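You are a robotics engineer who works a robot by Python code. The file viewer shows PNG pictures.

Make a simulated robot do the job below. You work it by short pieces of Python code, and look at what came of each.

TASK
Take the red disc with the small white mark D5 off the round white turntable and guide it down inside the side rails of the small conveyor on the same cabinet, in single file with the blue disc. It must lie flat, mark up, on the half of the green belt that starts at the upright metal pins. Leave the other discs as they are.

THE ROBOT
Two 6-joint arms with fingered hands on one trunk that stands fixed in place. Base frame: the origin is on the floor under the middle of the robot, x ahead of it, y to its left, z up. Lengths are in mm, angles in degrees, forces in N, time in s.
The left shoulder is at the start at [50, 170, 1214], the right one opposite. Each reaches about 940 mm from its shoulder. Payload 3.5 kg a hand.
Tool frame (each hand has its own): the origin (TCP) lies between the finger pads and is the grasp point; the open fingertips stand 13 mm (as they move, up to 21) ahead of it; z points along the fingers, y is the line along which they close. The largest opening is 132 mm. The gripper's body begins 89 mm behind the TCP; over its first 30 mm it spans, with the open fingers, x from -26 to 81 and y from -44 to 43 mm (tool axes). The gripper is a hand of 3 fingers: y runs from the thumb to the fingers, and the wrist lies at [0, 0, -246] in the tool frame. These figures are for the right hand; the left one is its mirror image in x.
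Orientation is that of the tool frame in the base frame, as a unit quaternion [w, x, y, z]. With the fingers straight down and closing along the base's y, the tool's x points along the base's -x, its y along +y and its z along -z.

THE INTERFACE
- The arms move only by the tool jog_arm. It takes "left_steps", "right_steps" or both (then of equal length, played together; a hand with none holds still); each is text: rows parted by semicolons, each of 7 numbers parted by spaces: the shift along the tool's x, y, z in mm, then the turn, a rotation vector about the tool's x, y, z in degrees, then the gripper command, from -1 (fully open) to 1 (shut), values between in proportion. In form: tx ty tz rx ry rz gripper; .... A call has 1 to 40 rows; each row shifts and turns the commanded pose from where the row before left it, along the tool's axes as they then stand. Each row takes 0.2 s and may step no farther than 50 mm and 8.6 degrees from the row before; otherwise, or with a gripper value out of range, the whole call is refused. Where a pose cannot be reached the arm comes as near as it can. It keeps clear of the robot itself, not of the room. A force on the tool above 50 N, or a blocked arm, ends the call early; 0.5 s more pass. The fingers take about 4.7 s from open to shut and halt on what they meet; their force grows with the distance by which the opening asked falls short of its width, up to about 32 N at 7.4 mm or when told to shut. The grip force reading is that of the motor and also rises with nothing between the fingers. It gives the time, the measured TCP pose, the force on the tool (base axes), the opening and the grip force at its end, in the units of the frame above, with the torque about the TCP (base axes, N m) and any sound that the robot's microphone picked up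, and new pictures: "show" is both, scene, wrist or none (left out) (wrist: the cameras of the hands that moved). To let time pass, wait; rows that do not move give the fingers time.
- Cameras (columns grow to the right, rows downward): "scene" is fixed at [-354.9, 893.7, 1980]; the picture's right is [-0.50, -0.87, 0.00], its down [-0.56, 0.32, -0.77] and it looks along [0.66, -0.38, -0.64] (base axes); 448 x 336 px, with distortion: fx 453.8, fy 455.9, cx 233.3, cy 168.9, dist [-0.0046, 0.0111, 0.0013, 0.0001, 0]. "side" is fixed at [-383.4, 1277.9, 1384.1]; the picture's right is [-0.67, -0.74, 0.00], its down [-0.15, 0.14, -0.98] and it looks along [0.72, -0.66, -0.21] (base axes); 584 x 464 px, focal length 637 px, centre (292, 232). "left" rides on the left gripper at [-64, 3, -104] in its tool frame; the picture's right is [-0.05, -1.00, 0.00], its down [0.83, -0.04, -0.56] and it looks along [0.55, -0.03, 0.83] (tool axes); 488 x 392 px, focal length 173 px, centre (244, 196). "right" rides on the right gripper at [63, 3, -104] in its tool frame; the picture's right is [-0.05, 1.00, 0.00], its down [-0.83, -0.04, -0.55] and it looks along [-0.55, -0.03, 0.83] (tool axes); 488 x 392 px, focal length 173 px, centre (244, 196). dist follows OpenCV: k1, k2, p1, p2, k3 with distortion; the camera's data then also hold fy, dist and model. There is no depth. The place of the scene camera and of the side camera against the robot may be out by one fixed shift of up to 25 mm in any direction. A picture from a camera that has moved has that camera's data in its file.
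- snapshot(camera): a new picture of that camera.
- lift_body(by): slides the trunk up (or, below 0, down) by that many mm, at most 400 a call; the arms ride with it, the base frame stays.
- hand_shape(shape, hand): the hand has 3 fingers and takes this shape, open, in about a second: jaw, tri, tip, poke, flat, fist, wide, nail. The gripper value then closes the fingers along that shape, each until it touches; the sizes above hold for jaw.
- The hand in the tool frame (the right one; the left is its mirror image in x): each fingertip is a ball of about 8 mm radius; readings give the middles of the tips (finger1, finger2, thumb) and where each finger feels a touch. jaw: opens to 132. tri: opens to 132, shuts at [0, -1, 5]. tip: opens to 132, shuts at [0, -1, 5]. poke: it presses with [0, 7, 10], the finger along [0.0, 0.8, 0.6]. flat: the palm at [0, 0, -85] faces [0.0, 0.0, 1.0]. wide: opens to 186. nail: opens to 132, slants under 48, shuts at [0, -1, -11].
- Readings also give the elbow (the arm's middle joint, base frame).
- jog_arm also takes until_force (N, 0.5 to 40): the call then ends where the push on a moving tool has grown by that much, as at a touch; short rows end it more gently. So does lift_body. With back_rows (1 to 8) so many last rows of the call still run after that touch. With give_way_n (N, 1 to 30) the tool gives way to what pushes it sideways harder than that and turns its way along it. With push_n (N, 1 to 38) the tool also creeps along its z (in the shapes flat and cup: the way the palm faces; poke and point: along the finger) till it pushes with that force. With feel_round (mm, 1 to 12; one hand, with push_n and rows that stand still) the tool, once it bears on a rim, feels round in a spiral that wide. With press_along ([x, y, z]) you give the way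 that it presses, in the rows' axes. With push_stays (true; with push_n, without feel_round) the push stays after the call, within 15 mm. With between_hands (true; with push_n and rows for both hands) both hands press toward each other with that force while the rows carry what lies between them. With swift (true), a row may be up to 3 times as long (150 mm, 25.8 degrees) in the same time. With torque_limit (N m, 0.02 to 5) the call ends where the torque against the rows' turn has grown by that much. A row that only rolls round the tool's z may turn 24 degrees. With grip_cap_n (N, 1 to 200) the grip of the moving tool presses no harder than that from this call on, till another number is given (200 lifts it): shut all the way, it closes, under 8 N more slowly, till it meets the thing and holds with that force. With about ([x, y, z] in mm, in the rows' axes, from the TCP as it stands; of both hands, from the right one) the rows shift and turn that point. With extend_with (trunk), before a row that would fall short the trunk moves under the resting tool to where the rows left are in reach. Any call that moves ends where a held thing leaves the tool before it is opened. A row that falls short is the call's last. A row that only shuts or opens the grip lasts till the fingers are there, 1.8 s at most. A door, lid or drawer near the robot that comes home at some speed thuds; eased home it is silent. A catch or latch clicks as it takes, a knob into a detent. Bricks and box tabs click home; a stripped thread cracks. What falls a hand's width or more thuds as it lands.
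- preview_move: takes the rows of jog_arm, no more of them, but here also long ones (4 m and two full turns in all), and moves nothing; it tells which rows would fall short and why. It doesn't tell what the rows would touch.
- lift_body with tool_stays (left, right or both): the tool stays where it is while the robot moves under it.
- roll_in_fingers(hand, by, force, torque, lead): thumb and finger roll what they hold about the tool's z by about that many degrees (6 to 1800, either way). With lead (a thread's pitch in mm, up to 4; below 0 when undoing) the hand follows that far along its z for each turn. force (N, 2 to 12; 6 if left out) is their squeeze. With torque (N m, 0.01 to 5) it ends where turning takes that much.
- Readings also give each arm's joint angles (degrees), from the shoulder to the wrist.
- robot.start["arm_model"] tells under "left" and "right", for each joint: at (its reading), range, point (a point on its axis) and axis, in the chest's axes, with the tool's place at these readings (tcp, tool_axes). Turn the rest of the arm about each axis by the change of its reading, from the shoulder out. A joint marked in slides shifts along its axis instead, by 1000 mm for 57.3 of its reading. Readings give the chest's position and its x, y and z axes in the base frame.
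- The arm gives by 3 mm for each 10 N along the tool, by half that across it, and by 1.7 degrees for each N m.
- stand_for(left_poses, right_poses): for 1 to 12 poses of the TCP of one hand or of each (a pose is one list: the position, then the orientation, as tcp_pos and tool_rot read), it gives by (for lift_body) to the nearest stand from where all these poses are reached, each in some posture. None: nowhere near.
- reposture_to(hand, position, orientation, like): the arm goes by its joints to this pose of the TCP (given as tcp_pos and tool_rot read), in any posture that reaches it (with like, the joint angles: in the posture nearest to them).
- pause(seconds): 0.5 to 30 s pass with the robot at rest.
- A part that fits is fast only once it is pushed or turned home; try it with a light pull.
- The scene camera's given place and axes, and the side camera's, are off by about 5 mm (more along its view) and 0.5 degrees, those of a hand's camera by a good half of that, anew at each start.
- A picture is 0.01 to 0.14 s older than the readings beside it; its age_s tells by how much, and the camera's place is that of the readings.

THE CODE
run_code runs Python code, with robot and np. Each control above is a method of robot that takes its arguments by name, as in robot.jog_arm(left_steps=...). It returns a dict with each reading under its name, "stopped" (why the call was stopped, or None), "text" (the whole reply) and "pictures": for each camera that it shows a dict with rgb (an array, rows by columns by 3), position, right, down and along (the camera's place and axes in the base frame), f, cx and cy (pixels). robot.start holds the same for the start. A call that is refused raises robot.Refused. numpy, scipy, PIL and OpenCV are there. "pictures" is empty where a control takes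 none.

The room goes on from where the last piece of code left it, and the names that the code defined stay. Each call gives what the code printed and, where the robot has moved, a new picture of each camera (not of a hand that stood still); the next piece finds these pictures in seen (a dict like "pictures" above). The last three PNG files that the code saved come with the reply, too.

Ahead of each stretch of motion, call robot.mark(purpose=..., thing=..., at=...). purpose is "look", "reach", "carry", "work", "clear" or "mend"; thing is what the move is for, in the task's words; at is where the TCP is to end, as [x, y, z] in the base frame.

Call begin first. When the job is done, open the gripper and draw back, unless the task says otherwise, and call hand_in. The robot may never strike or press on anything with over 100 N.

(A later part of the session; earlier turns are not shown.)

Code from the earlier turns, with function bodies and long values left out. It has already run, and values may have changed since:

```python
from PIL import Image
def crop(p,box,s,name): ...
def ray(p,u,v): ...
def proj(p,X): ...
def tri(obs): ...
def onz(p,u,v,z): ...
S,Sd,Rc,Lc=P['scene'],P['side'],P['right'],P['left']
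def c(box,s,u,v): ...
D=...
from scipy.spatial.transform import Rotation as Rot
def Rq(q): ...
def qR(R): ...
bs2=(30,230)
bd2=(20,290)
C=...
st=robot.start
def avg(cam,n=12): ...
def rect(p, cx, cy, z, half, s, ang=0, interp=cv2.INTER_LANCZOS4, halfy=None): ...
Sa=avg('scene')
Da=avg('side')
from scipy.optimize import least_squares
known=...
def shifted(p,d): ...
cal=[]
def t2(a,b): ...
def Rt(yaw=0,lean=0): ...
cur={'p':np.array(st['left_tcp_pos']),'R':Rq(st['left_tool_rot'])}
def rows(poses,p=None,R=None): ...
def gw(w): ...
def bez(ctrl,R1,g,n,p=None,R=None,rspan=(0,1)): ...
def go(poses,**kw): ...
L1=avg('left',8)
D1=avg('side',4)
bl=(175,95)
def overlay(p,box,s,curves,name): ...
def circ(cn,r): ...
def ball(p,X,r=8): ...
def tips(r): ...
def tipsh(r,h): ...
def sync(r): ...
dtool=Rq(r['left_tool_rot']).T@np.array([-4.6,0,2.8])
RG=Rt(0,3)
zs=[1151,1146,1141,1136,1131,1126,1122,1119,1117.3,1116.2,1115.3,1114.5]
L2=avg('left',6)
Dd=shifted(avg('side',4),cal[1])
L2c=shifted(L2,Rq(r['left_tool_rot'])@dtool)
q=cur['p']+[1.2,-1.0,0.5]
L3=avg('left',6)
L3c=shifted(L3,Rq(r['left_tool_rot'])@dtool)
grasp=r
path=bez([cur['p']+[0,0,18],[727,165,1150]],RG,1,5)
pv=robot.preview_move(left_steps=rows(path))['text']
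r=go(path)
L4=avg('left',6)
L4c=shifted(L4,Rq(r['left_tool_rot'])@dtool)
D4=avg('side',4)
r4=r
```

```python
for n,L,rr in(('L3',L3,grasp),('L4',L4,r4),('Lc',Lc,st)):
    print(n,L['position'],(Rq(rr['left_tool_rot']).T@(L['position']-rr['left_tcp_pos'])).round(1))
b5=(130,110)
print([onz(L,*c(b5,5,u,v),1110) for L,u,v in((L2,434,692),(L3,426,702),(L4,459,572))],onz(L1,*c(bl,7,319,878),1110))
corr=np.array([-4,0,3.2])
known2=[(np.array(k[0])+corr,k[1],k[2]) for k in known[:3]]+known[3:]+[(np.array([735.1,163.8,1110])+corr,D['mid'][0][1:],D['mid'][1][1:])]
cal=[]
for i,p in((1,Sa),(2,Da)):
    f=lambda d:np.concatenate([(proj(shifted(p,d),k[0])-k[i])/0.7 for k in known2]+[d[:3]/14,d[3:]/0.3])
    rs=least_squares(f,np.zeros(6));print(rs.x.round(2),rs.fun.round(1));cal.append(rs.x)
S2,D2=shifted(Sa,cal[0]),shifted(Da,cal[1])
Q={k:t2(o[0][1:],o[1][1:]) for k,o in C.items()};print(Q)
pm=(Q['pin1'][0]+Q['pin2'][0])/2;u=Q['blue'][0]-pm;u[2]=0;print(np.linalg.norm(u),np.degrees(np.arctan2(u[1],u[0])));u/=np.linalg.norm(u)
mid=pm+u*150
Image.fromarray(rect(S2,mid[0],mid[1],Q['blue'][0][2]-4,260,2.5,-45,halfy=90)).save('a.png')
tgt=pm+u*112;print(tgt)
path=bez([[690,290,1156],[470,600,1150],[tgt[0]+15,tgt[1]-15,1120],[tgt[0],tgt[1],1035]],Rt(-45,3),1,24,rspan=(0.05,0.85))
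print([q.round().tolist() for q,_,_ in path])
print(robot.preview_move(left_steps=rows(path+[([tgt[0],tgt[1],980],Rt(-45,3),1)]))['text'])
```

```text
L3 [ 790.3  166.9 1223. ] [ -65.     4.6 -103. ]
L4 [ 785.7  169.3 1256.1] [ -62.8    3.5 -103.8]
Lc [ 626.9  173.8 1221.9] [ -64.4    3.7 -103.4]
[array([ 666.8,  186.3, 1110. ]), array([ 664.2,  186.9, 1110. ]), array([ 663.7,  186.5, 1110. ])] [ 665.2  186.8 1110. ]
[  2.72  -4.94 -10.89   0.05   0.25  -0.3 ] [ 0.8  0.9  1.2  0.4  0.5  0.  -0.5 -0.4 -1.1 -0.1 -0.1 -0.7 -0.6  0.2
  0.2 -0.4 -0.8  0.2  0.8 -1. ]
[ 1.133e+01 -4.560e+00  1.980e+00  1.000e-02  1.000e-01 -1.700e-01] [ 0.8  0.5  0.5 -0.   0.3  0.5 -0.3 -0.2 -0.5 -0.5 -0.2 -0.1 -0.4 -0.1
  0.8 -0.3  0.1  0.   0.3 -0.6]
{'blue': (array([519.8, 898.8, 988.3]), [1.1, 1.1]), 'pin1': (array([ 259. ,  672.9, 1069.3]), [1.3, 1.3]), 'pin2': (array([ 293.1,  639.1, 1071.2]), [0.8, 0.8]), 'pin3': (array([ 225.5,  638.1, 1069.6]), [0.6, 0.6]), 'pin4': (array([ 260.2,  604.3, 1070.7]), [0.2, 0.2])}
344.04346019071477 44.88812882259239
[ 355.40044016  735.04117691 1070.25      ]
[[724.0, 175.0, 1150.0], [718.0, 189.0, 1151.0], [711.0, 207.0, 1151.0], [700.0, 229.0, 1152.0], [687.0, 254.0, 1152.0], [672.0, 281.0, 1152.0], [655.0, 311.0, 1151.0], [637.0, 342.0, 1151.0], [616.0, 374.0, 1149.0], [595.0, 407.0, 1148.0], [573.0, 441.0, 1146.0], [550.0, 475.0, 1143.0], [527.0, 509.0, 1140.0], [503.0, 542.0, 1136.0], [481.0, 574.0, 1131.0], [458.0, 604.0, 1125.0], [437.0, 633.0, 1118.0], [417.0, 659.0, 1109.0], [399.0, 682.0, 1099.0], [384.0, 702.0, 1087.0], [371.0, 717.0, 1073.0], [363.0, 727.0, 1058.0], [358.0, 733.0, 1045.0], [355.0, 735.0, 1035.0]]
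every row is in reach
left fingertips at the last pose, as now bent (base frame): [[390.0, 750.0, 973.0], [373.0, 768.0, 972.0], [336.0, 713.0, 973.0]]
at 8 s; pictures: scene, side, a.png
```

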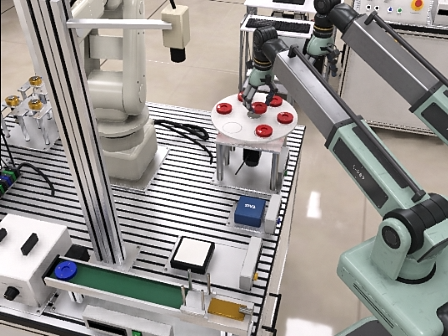

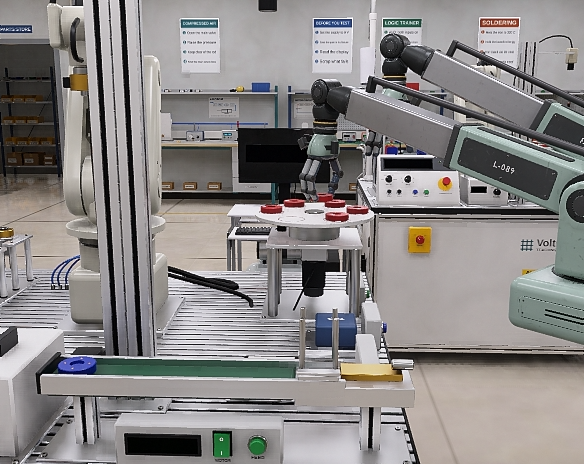

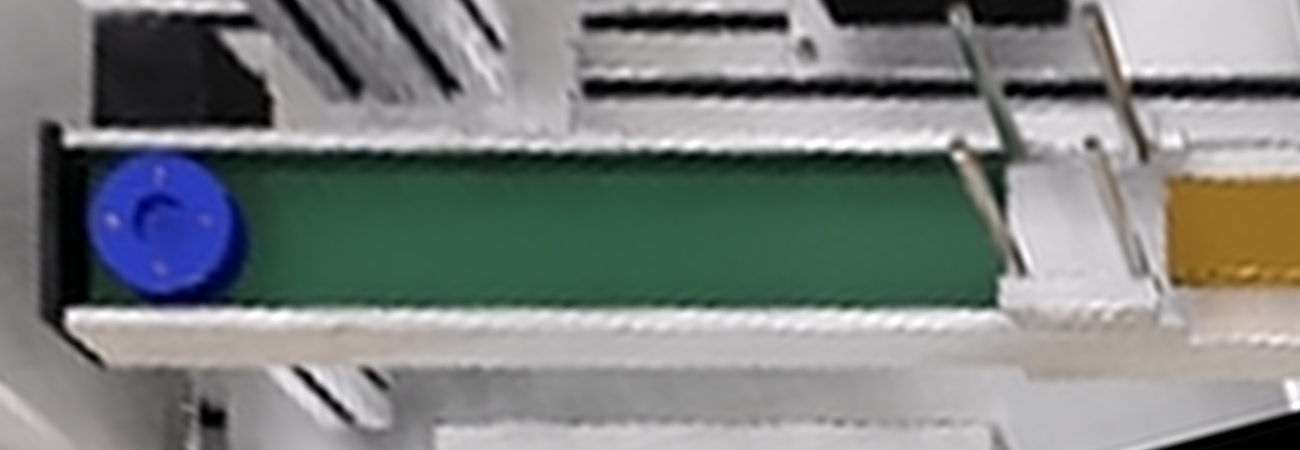

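```python
tgt=pm+u*105
path=bez([[690,290,1156],[470,600,1150],[tgt[0]+15,tgt[1]-15,1120],[tgt[0],tgt[1],1025]],Rt(-45,3),1,23,rspan=(0.05,0.85))
print(max(np.linalg.norm(np.diff([q for q,_,_ in path],axis=0),axis=1)))
robot.mark(purpose='carry',thing='red disc with the mark D5',at=[float(tgt[0]),float(tgt[1]),1025])
r=go(path)
L5=avg('left',8);L5c=shifted(L5,Rq(r['left_tool_rot'])@dtool);D5=shifted(avg('side',4),cal[1]);S5=shifted(avg('scene',4),cal[0]);r5=r
crop(L5,(0,0,488,392),3,'a.png')
crop(D5,(150,270,350,400),6,'b.png')
```

```text
43.088843009733026
t: 12.8
left_tcp_pos: [378.1, 703.3, 1074.8]
left_tool_rot: [0.027, 0.385, 0.922, -0.012]
left_force: [0.2, 0.9, 0.4]
left_wrist_torque: [-0.01, 0.01, -0.02]
left_grip_width: 21.3
left_gripper_force: 0.0
left_shape: jaw
left_fingertips: [[-12.3, 18.9, 4.7], [11.8, 19.1, 4.8], [-0.2, -18.3, 3.4]]
left_joint angles: [59.6, 99.7, 0.0, 12.5, 3.3, -100.6, -14.2]
left_elbow: [317.6, 628.1, 1305.6]
right_tcp_pos: [631.1, 16.9, 1255.8]
right_tool_rot: [0.001, 0.001, 1.0, 0.0]
right_force: [-0.3, -0.4, -0.6]
right_wrist_torque: [0.01, 0.0, -0.01]
right_grip_width: 132.0
right_gripper_force: 0.0
right_shape: jaw
right_fingertips: [[12.0, 74.0, 5.2], [-12.3, 73.7, 5.3], [0.1, -75.5, 3.9]]
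right_joint angles: [-17.7, 115.4, 0.0, 14.6, 0.1, -115.2, -72.2]
right_elbow: [545.7, -11.3, 1460.6]
left joints allow a turn about the tool's z of: [150.0, -180.0]
trunk travel left (down, up): [-699.0, 11.0]
chest position: [-0.0, 0.7, 1212.5]
chest axes: [[1.0, -0.0001, 0.0], [0.0001, 1.0, -0.0009], [0.0, 0.0009, 1.0]]
heard: thud
stopped in row 20 (left hand): the held thing left the tool; the commanded pose is now the measured one
at 13 s; pictures: scene, left, side, a.png, b.png
```

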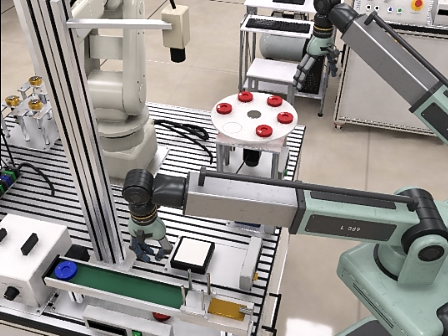

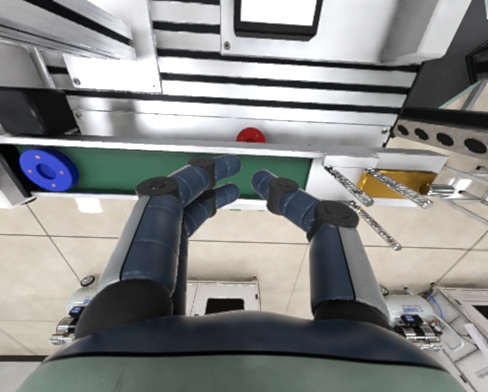

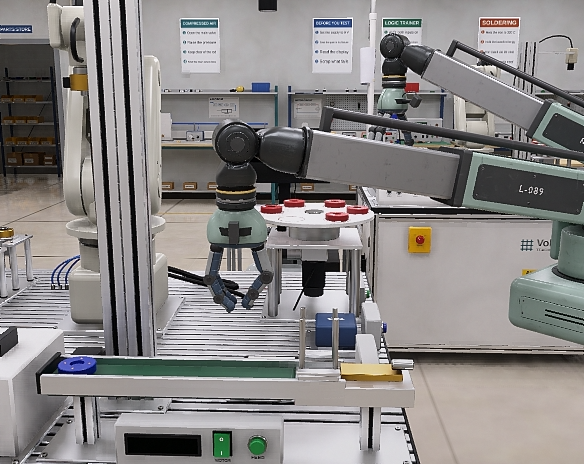

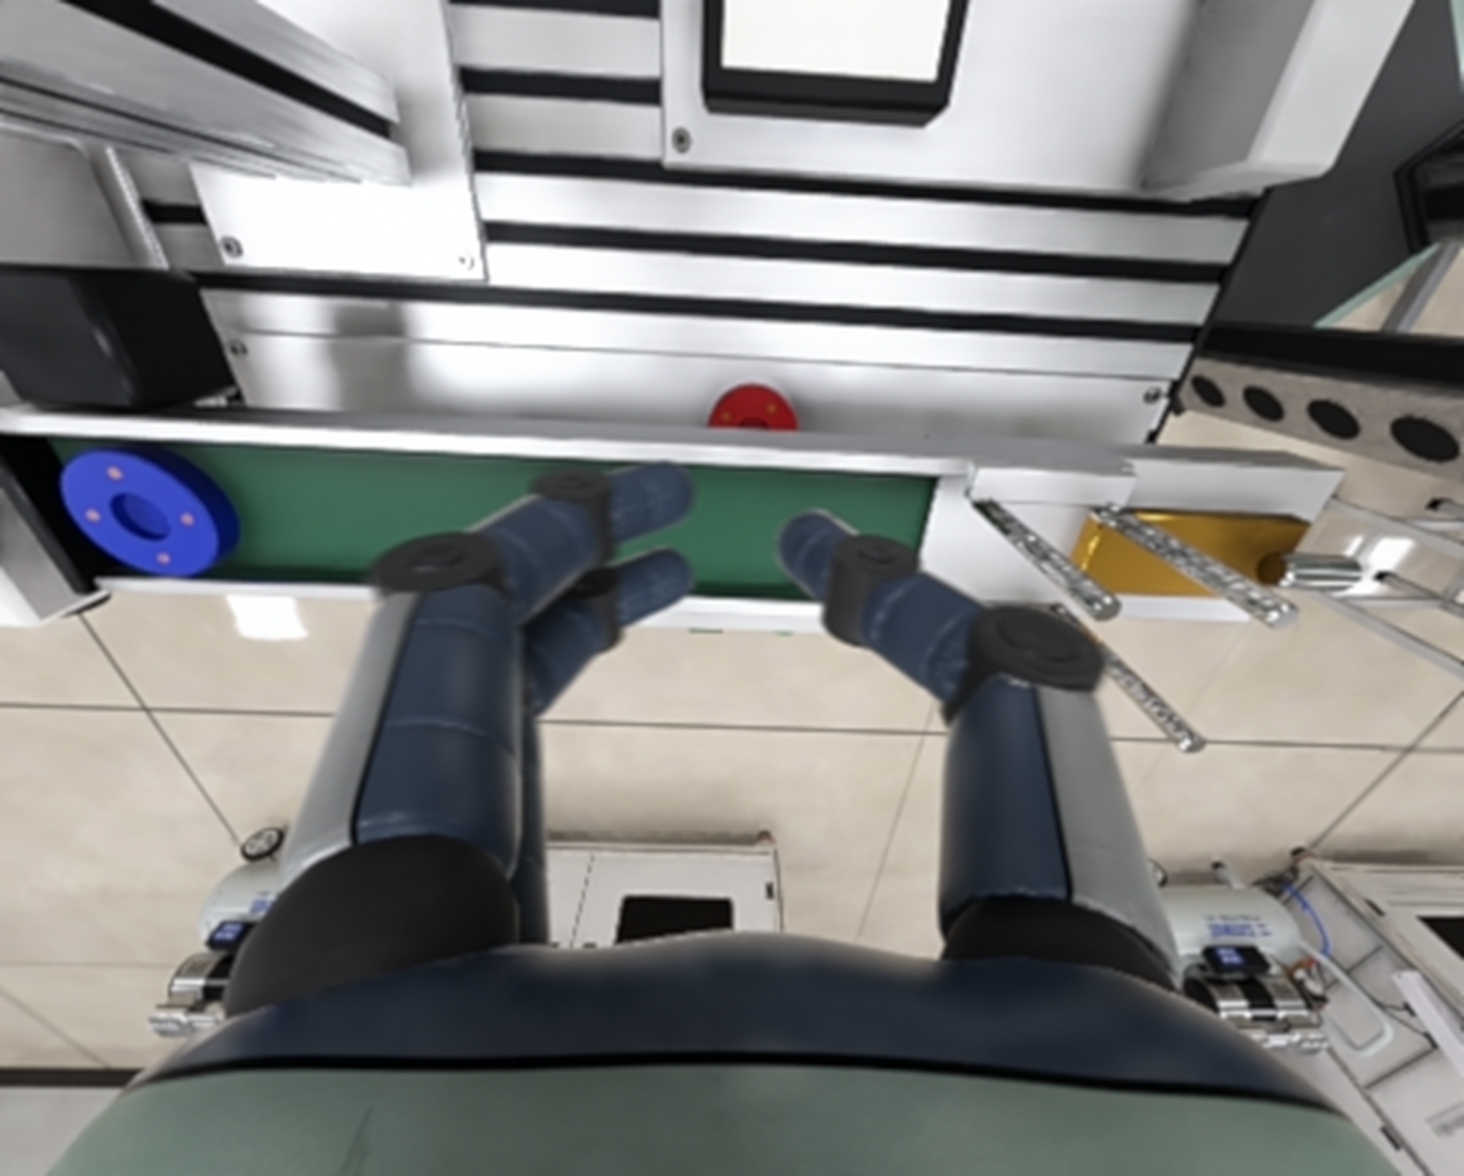

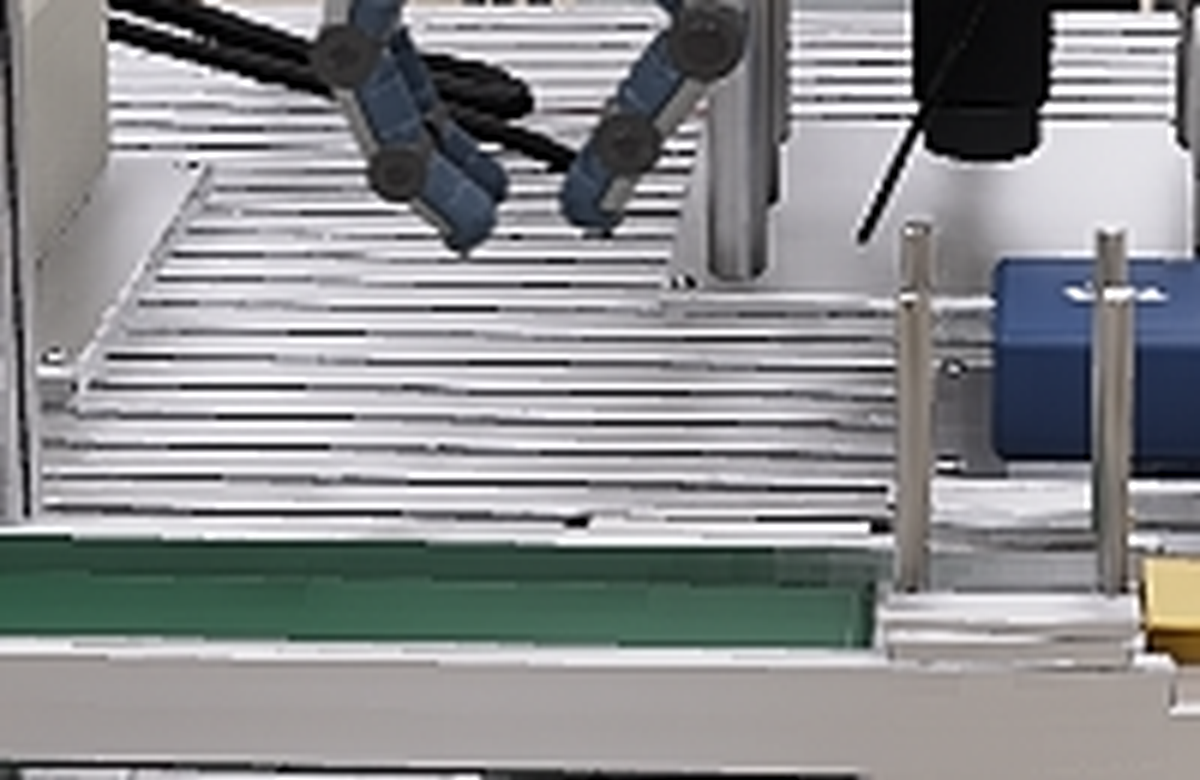

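```python
def l3(u_,v_): return c((0,0),3,u_,v_)
crop(S5,(110,225,270,336),8,'a.png')
crop(L5,(215,105,295,165),14,'b.png')
crop(D5,(20,340,430,464),3,'c.png')
for n,a,b in[('blue',l3(140,516),C['blue']),('pin2',l3(1102,606),C['pin2']),('pin4',l3(1280,615),C['pin4']),('pin1',l3(1190,743),C['pin1'])]:
    print(n,tri([(L5c,*a),(S2,*b[0][1:]),(D2,*b[1][1:])]))
print('screw light',tri([(L5c,*l3(681,139)),(S2,*c(bs2,5,679,196))]))
print('screw pole',tri([(L5c,*l3(466,262)),(S2,*c(bs2,5,541,87))]))
```

```text
blue (array([519.9, 898.7, 988.2]), [0.2, 1.0, 1.2])
pin2 (array([ 295.3,  640.4, 1068.5]), [5.2, 2.7, 3.2])
pin4 (array([ 260.7,  606.2, 1068.9]), [4.7, 2.4, 2.5])
pin1 (array([ 257.4,  664.3, 1074.5]), [18.4, 9.0, 10.4])
screw light (array([478. , 643.7, 866.3]), [2.4, 2.4])
screw pole (array([ 467.4,  713.9, 1021.3]), [3.8, 3.8])
at 13 s; pictures: a.png, b.png, c.png
```

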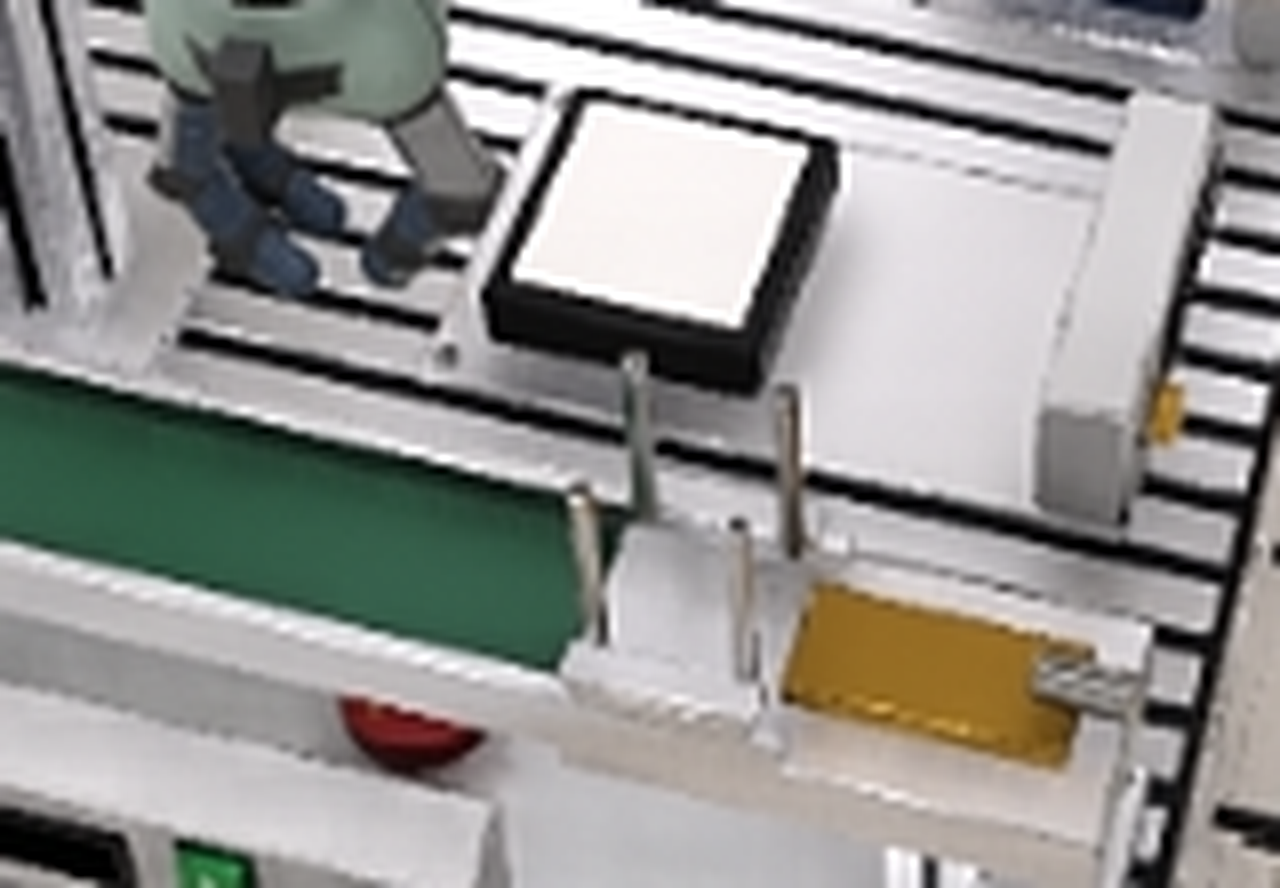

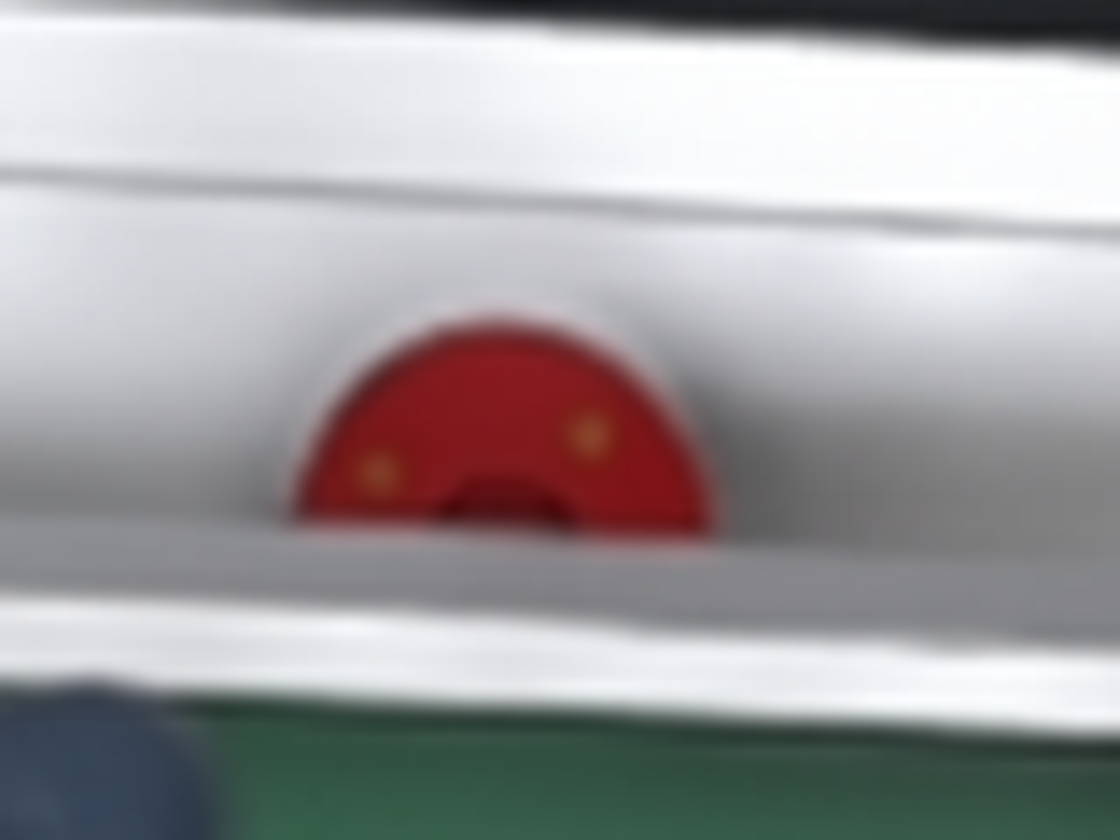

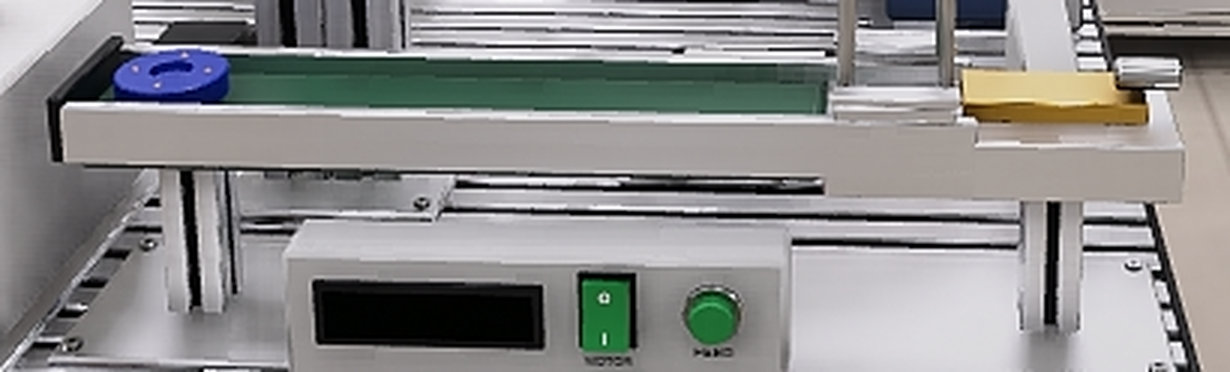

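```python
U=np.array([1,1,0])/2**.5;T=np.array([1,-1,0])/2**.5;Z=np.array([0,0,1.]);O=np.array([276.5,655.5,0])
def cf(X): X=np.asarray(X,float)-O; return np.array([X@U,X@T,X@Z]).round(1)
def bf(s,t,z): return O+s*U+t*T+z*Z
def sc(u_,v_): return c((20,340),3,u_,v_)
for n,a,b in[('screwL',l3(237,348),sc(149,243)),('screwR',l3(1153,396),sc(1133,265)),('pole screw',l3(466,262),sc(421,204))]:
    X,e=tri([(L5c,*a),(D5,*b)]);print(n,X,cf(X),e)
print('cam',cf(L5c['position']),'tcp',cf(r['left_tcp_pos']),'shoulder',cf([50,170,1214]),'rshoulder',cf([50,-170,1214]))
for z in(875,880,885,890,895):
    a=onz(L5c,*c((215,105),14,377,472),z);b=onz(L5c,*c((215,105),14,590,437),z)
    m=(a+b)/2;n=np.cross(b-a,Z);n/=np.linalg.norm(n);n*=-np.sign(n@T)
    print(z,np.linalg.norm(a-b).round(1),cf(m+13.3*n),'far rim bottom by scene',cf(onz(S5,*c((110,225),8,405,771),z-12)))
def ont(p,u_,v_,t):
    o,d=ray(p,u_,v_);return cf(o+d*(t-(o-O)@T)/(d@T))
for z in(982,985,988):
    print(z,'near rail outer, inner',cf(onz(L5c,*c((215,105),14,560,618),z)),cf(onz(L5c,*c((215,105),14,560,712),z)),'far inner',cf(onz(L5c,*l3(750,598),z)),
     'scene',cf(onz(S5,*c((110,225),8,300,435),z)),cf(onz(S5,*c((110,225),8,300,610),z)))
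print('far rail by side',ont(D5,*sc(600,116),-38),ont(D5,*sc(600,175),-38))
print('near rail lower edge',[ont(L5c,*c((215,105),14,560,533),t) for t in(36,38,40)])
print('light',[cf(onz(L5c,*l3(u_,v_),875)) for u_,v_ in[(712,110),(925,124)]],cf(tri([(L5c,*l3(937,80)),(S5,*c((110,225),8,742,328))])[0]),cf(tri([(L5c,*l3(722,66)),(S5,*c((110,225),8,513,277))])[0]))
print('plate edge',cf(onz(L5c,*l3(750,358),875)),'light plate edge',cf(onz(L5c,*l3(750,172),875)),'grey box',cf(onz(L5c,*l3(1145,185),875)),cf(tri([(L5c,*l3(1250,160)),(S5,*c((110,225),8,1043,408)),(D5,*c(bd2,3,1015,178))])[0]))
```

```text
screwL [582.4 893.8 863.3] [384.8  47.8 863.3] [0.6, 0.6]
screwR [204.7 516.9 860.4] [-148.8   47.2  860.4] [4.0, 4.0]
pole screw [518.3 762.5 865.1] [246.6  95.3 865.1] [1.2, 1.2]
cam [ 110.2   91.8 1183.6] tcp [ 105.6   38.  1074.8] shoulder [-503.5  183.1 1214. ] rshoulder [-743.9  423.6 1214. ]
875 26.5 [ 94.3  15.9 875. ] far rim bottom by scene [ 83.3 -10.9 863. ]
880 26.2 [ 94.6  16.9 880. ] far rim bottom by scene [ 81.6 -13.6 868. ]
885 25.7 [ 94.8  17.9 885. ] far rim bottom by scene [ 80.  -16.3 873. ]
890 25.2 [ 95.   18.9 890. ] far rim bottom by scene [ 78.3 -19.  878. ]
895 24.8 [ 95.3  19.9 895. ] far rim bottom by scene [ 76.7 -21.7 883. ]
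982 near rail outer, inner [ 94.4  37.8 982. ] [ 93.8  29.8 982. ] far inner [ 95.8 -30.9 982. ] scene [123.1  29.2 982. ] [ 96.9 -31.7 982. ]
985 near rail outer, inner [ 94.7  38.7 985. ] [ 94.   30.8 985. ] far inner [ 96.  -29.1 985. ] scene [121.9  27.3 985. ] [ 95.8 -33.4 985. ]
988 near rail outer, inner [ 94.9  39.5 988. ] [ 94.3  31.7 988. ] far inner [ 96.2 -27.4 988. ] scene [120.7  25.4 988. ] [ 94.7 -35.3 988. ]
far rail by side [119.8 -38.  983.2] [120.5 -38.  952.2]
near rail lower edge [array([ 92.1,  36. , 944.3]), array([ 92.7,  38. , 952.8]), array([ 93.4,  40. , 961.4])]
light [array([121.7, 158.6, 875. ]), array([ 25.2, 158.6, 875. ])] [ 24.7 172.7 888. ] [114.3 171.2 891.4]
plate edge [ 98.1  57.6 875. ] light plate edge [103.2 137.6 875. ] grey box [-84.6 142.  875. ] [-92.  140.8 943. ]
at 13 s; pictures: none, as the robot has not moved
```

```python
RC=Rt(-45,0)
def RH(tilt,roll=0):   # wrist leans to the near side (+T); roll lifts the finger side
    return Rot.from_rotvec(np.radians(tilt)*np.cross(Z,T)).as_matrix()@RC@Rot.from_euler('x',-roll,degrees=True).as_matrix()
THUMB=np.array([0,-43.5,4.2])
def boxpts(lo,hi,n=9):
    g=np.meshgrid(*[np.linspace(a,b,max(2,int((b-a)/4))) for a,b in zip(lo,hi)]);return np.stack([x.ravel() for x in g],1)
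HP={'fingers':boxpts([-26,-70,-89],[26,70,-12]),'palm':boxpts([-28,-65,-138],[28,46,-89]),'cam':boxpts([-81,-22,-125],[-26,22,-89]),'wrist':boxpts([-45,-45,-290],[45,45,-138])}
OB={'conv':([-170,-39,950],[390,39,985]),'light':([12,159,859],[126,270,891]),'grey':([-125,138,859],[-85,300,946]),'pole':([262,115,859],[360,220,1900]),'pins':([-55,-29,985],[5,29,1072]),'floor':([-170,-200,800],[500,600,863]),'motor':([290,38,940],[375,110,990])}
M=np.array([U,T,Z]).T
def clear(p,R,w=70):
    out=[]
    parts=dict(HP);parts['tips']=np.array([[-12,w/2+8,5.3],[12,w/2+8,5.3],[0,-w/2-8.5,4.2]])
    for a,pts in parts.items():
        X=(p+pts@R.T-O)@M
        for b,(lo,hi) in OB.items():
            d=np.linalg.norm(np.maximum(0,np.maximum(np.array(lo)-X,X-np.array(hi))),axis=1).min()-(8 if a=='tips' else 0)
            out.append((round(float(d),1),a,b))
    return sorted(out)[:3]
Rk=RH(44,8)
hook=bf(94.3,16,878)-Rk@THUMB
print(cf(hook),[cf(hook+Rk@f) for f in([-12,43,5],[12,43,5],[0,0,-246],[-64,3,-104])],clear(hook,Rk))
back=T*np.sin(np.radians(44))+Z*np.cos(np.radians(44))
pre=hook+back*26+Z*1
path=bez([bf(115,95,1040),pre+back*85+T*12,pre],Rk,gw(70),14,rspan=(0,0.85))
for q,R_,g in path: print(cf(q),clear(q,R_))
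print(robot.preview_move(left_steps=rows(path+[(hook,Rk,gw(70))]))['text'])
Image.fromarray(rect(L5c,*bf(110,110,0)[:2],860,200,3,-45,halfy=130)).save('a.png')
crop(D1,(280,70,380,200),8,'b.png')
```

```text
[136.8  23.1 885.3] [array([180.1,  32.4, 877.8]), array([180.1,  15.2, 894.4]), array([ 102.6,  192.3, 1060.6]), array([125.3, 141. , 915.3])] [(5.8, 'fingers', 'floor'), (6.5, 'tips', 'floor'), (7.5, 'fingers', 'conv')]
[ 106.5   43.  1071.6] [(33.4, 'fingers', 'pins'), (51.6, 'tips', 'pins'), (73.1, 'tips', 'conv')]
[ 108.1   50.9 1065.8] [(33.6, 'fingers', 'pins'), (55.4, 'tips', 'pins'), (68.1, 'tips', 'conv')]
[ 110.5   60.6 1056.9] [(36.0, 'fingers', 'pins'), (61.2, 'tips', 'conv'), (61.2, 'tips', 'pins')]
[ 113.7   70.7 1044.9] [(42.1, 'fingers', 'pins'), (53.2, 'tips', 'conv'), (68.7, 'tips', 'pins')]
[ 117.7   79.6 1029.7] [(44.9, 'tips', 'conv'), (50.0, 'fingers', 'pins'), (61.6, 'fingers', 'conv')]
[ 122.    85.7 1011.8] [(37.2, 'tips', 'conv'), (48.7, 'fingers', 'conv'), (57.5, 'fingers', 'pins')]
[126.3  87.9 992.4] [(31.3, 'tips', 'conv'), (36.1, 'fingers', 'conv'), (62.9, 'fingers', 'pins')]
[130.1  85.7 972.8] [(26.4, 'fingers', 'conv'), (28.3, 'tips', 'conv'), (63.8, 'fingers', 'pole')]
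[132.9  79.6 954.6] [(21.0, 'fingers', 'conv'), (22.9, 'tips', 'conv'), (61.2, 'fingers', 'pole')]
[134.9  71.1 938.8] [(13.8, 'fingers', 'conv'), (15.5, 'tips', 'conv'), (60.1, 'tips', 'floor')]
[136.   61.7 925.8] [(7.1, 'fingers', 'conv'), (13.1, 'tips', 'conv'), (39.8, 'cam', 'light')]
[136.6  52.7 915.9] [(7.6, 'fingers', 'conv'), (17.8, 'tips', 'conv'), (29.9, 'cam', 'light')]
[136.8  45.6 909. ] [(7.2, 'fingers', 'conv'), (22.9, 'cam', 'light'), (24.2, 'tips', 'conv')]
[136.8  41.2 905. ] [(6.8, 'fingers', 'conv'), (19.0, 'cam', 'light'), (25.5, 'fingers', 'floor')]
every row is in reach
left fingertips at the last pose, as now bent (base frame): [[402.0, 738.0, 874.0], [390.0, 750.0, 891.0], [380.0, 731.0, 881.0]]
at 13 s; pictures: scene, side, a.png, b.png
```

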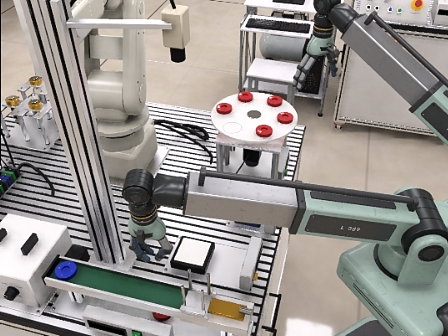

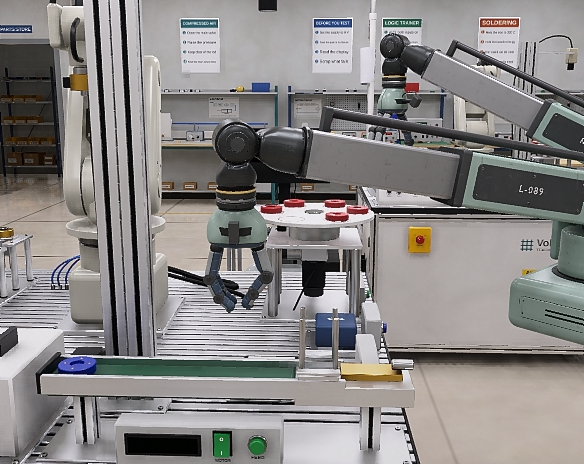

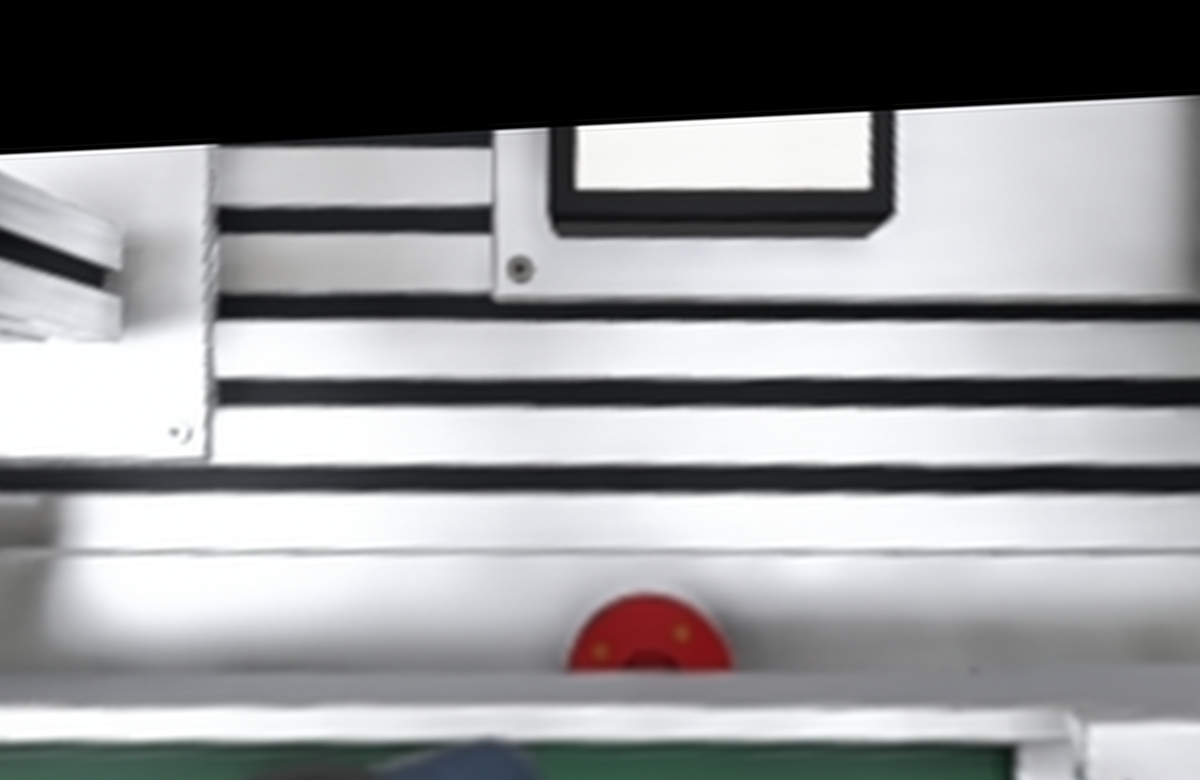

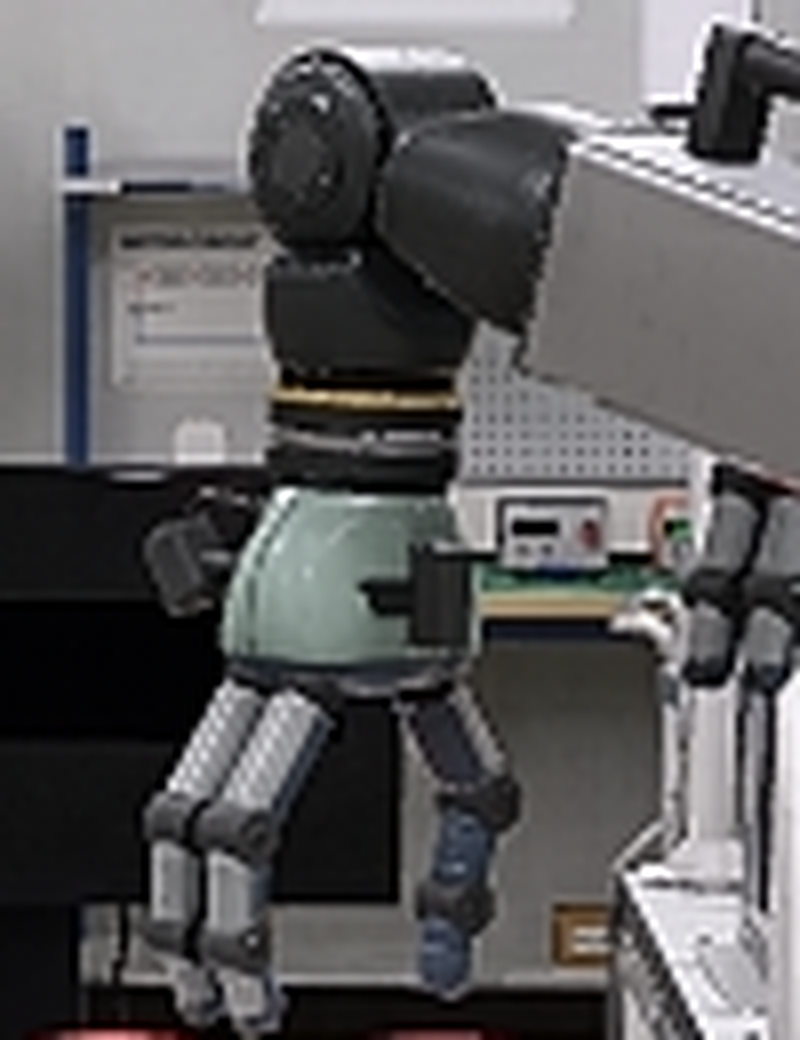

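```python
pre=hook+back*26+T*1
path=bez([bf(115,98,1040),pre+back*80+T*22,pre],Rk,gw(70),16,rspan=(0,0.85))
print(min(clear(q,R_)[0] for q,R_,g in path))
robot.mark(purpose='mend',thing='red disc with the mark D5',at=pre.round(1).tolist())
r=go(path)
def look(r):
    L=avg('left',8);return shifted(L,Rq(r['left_tool_rot'])@dtool),shifted(avg('scene',4),cal[0]),shifted(avg('side',4),cal[1])
L6,S6,D6=look(r);r6=r
print(cf(r['left_tcp_pos']),[cf(x) for x in tips(r)])
def line(t,z,s0=-50,s1=300): return [bf(s,t,z) for s in np.linspace(s0,s1,20)]
overlay(L6,(100,80,420,320),4,[(ball(L6,X),'yellow') for X in tips(r)]+[(circ(bf(94.3,16,z),27.5),'cyan') for z in(875,863)]+[(line(38.5,952),'red'),(line(38.5,983),'red'),(line(57,863),'blue')],'a.png')
crop(S6,(100,205,260,336),7,'b.png')
```

```text
(8.2, 'fingers', 'conv')
t: 17.2
left_tcp_pos: [402.5, 723.1, 904.4]
left_tool_rot: [-0.32, 0.378, 0.845, 0.201]
left_force: [-0.5, -0.4, 0.5]
left_wrist_torque: [0.03, 0.01, 0.0]
left_grip_width: 69.5
left_gripper_force: 0.0
left_shape: jaw
left_fingertips: [[-12.4, 41.3, 5.4], [12.4, 42.7, 6.2], [-0.1, -43.6, 3.7]]
left_joint angles: [42.3, 77.7, 0.0, 11.5, -45.7, -75.3, 10.8]
left_elbow: [425.8, 511.0, 1103.6]
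right_tcp_pos: [631.2, 16.7, 1255.7]
right_tool_rot: [0.001, 0.001, 1.0, 0.0]
right_force: [0.7, 0.3, -0.2]
right_wrist_torque: [0.03, -0.01, -0.04]
right_grip_width: 132.0
right_gripper_force: 0.1
right_shape: jaw
right_fingertips: [[12.0, 74.0, 5.2], [-12.3, 73.7, 5.3], [0.1, -75.5, 3.9]]
right_joint angles: [-17.7, 115.4, 0.0, 14.6, 0.1, -115.2, -72.2]
right_elbow: [545.7, -11.3, 1460.6]
left joints allow a turn about the tool's z of: [180.0, -160.0]
trunk travel left (down, up): [-699.0, 11.0]
chest position: [0.2, 0.6, 1212.5]
chest axes: [[1.0, 0.0, -0.0001], [0.0, 1.0, -0.0007], [0.0001, 0.0007, 1.0]]
[136.9  41.3 904.4] [array([178.5,  50.5, 896. ]), array([180.1,  32.2, 912.7]), array([ 94.2,  34.7, 897.4])]
at 17 s; pictures: scene, left, side, a.png, b.png
```

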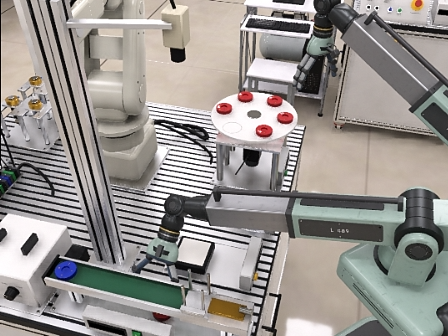

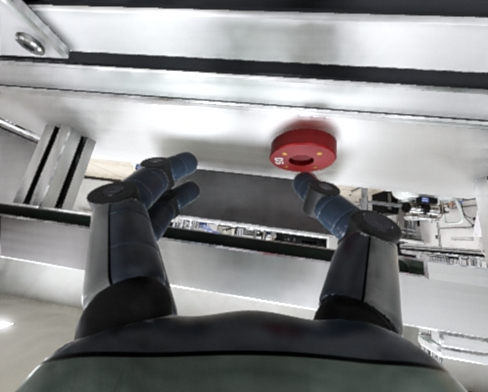

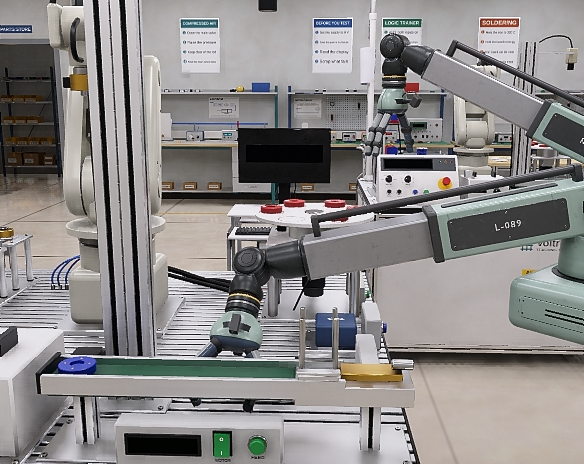

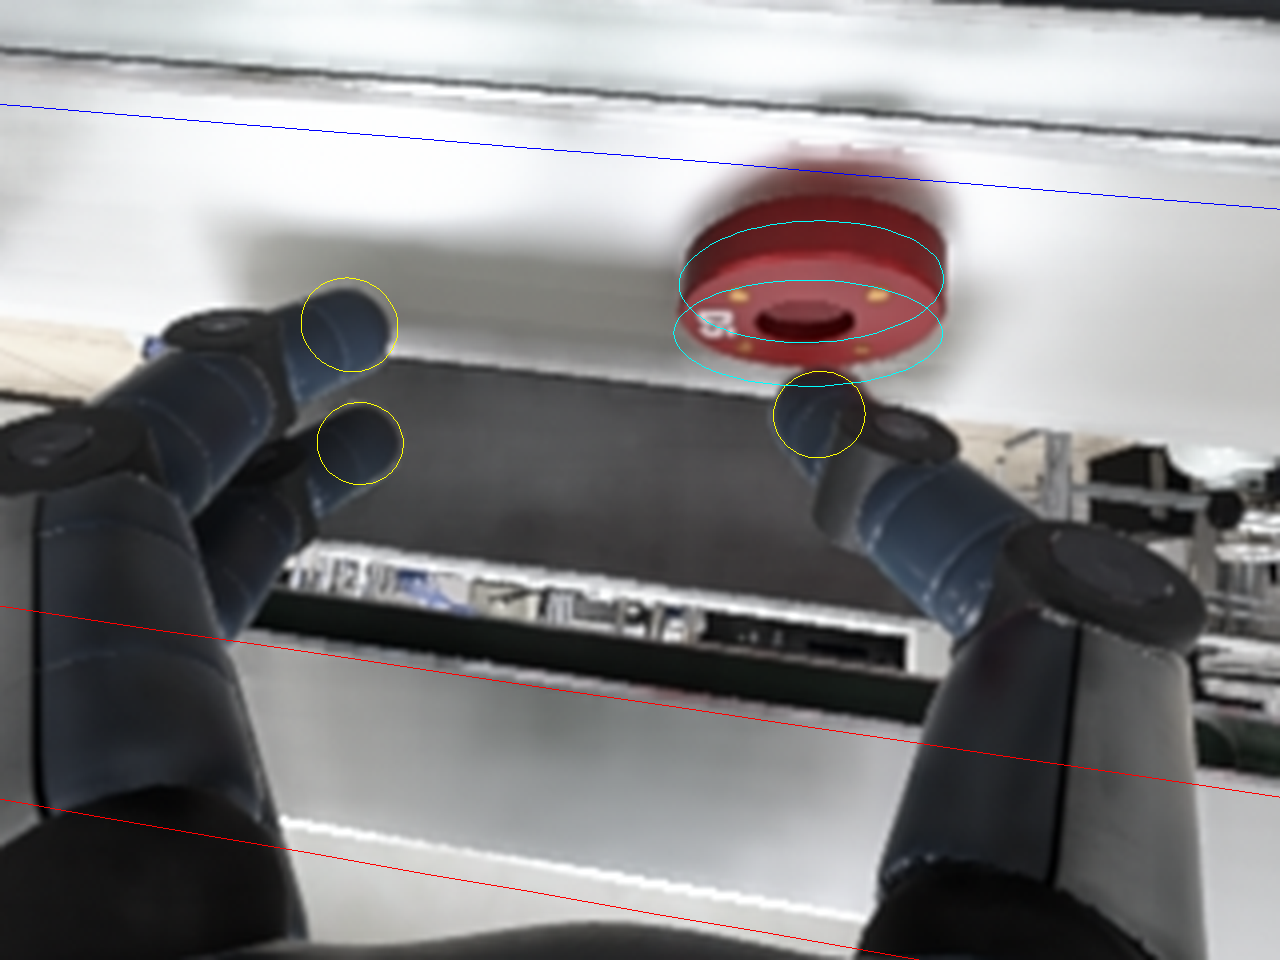

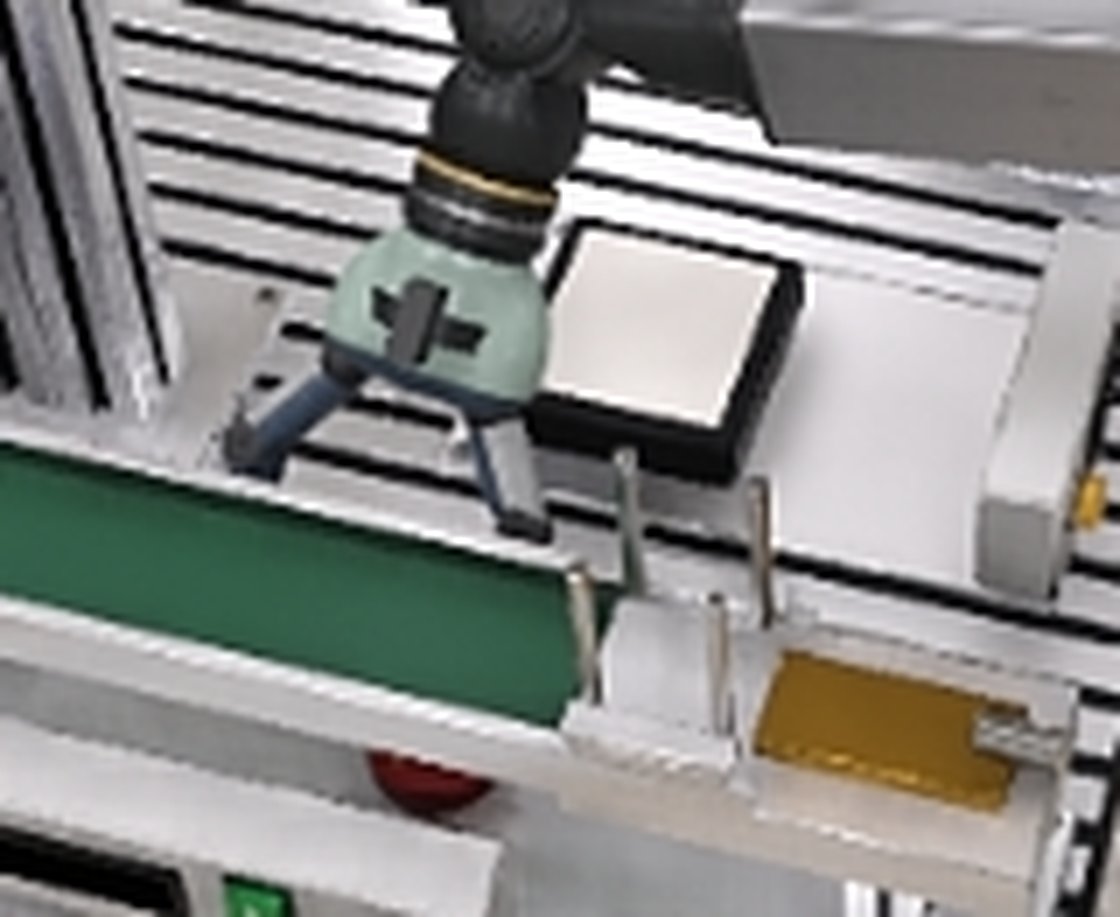

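```python
def l4(u_,v_): return c((100,80),4,u_,v_)
for a,b in[((739,295),(377,472)),((877,295),(590,437))]:
    X,e=tri([(L6,*l4(*a)),(L5c,*c((215,105),14,*b))]);print(cf(X),e)
for z in(868,870,872):
    d=np.array([onz(L6,*l4(*a),z) for a in[(739,295),(877,295),(746,347),(861,351)]]);print(z,cf(d.mean(0)),np.linalg.norm(d-d.mean(0),axis=1))
print('cam',cf(L6['position']))
# lines along the belt: intersect the two cameras' planes
def line2(p,a,q,b):
    o1,d1=ray(p,*a);o2,d2=ray(q,*b)
    A=np.array([[d1@T,-d2@T],[d1[2],-d2[2]]]);k=np.linalg.solve(A,[(o2-o1)@T,(o2-o1)[2]]);return cf(o1+d1*k[0])
g6=L6['rgbf'].mean(2)[:,248:253].mean(1);print([(i,int(g6[i])) for i in range(0,125)])
g5=L5c['rgbf'].mean(2)[:,278:283].mean(1);print([(i,int(g5[i])) for i in range(80,128)])
crop(L6,(230,50,380,190),8,'a.png')
```

```text
[109.7  25.2 870. ] [0.3, 0.3]
[ 83.5  30.6 870. ] [0.2, 0.2]
868 [ 92.5  10.3 868. ] [19.83762209 19.60436814 19.08720121 20.09555299]
870 [ 93.4  14.5 870. ] [19.30325426 19.06621685 18.5611321  19.51193545]
872 [ 94.3  18.7 872. ] [18.76381158 18.47784146 18.0323494  18.93279232]
cam [126.2 159.7 939.7]
[(0, 39), (1, 38), (2, 37), (3, 37), (4, 37), (5, 36), (6, 36), (7, 39), (8, 40), (9, 37), (10, 76), (11, 138), (12, 159), (13, 178), (14, 197), (15, 214), (16, 221), (17, 216), (18, 210), (19, 206), (20, 203), (21, 198), (22, 192), (23, 188), (24, 184), (25, 179), (26, 176), (27, 175), (28, 174), (29, 174), (30, 174), (31, 176), (32, 177), (33, 178), (34, 178), (35, 178), (36, 179), (37, 180), (38, 181), (39, 182), (40, 182), (41, 182), (42, 182), (43, 182), (44, 181), (45, 180), (46, 179), (47, 178), (48, 179), (49, 180), (50, 181), (51, 182), (52, 184), (53, 184), (54, 184), (55, 183), (56, 183), (57, 184), (58, 189), (59, 182), (60, 111), (61, 40), (62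, 30), (63, 33), (64, 33), (65, 34), (66, 35), (67, 35), (68, 35), (69, 35), (70, 34), (71, 34), (72, 35), (73, 37), (74, 72), (75, 148), (76, 215), (77, 244), (78, 244), (79, 235), (80, 220), (81, 219), (82, 219), (83, 217), (84, 214), (85, 216), (86, 220), (87, 224), (88, 228), (89, 230), (90, 232), (91, 232), (92, 232), (93, 231), (94, 230), (95, 229), (96, 226), (97, 220), (98, 211), (99, 204), (100, 200), (101, 193), (102, 150), (103, 108), (104, 177), (105, 223), (106, 219), (107, 214), (108, 232), (109, 229), (110, 227), (111, 238), (112, 235), (113, 233), (114, 234), (115, 236), (116, 237), (117, 238), (118, 239), (119, 240), (120, 241), (121, 242), (122, 243), (123, 243), (124, 243)]
[(80, 132), (81, 35), (82, 30), (83, 33), (84, 33), (85, 31), (86, 34), (87, 112), (88, 213), (89, 251), (90, 252), (91, 251), (92, 251), (93, 251), (94, 251), (95, 251), (96, 250), (97, 250), (98, 250), (99, 252), (100, 245), (101, 153), (102, 55), (103, 34), (104, 37), (105, 37), (106, 35), (107, 71), (108, 166), (109, 248), (110, 254), (111, 253), (112, 253), (113, 253), (114, 252), (115, 252), (116, 252), (117, 252), (118, 253), (119, 248), (120, 193), (121, 191), (122, 244), (123, 248), (124, 242), (125, 237), (126, 230), (127, 221)]
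at 17 s; pictures: a.png
```

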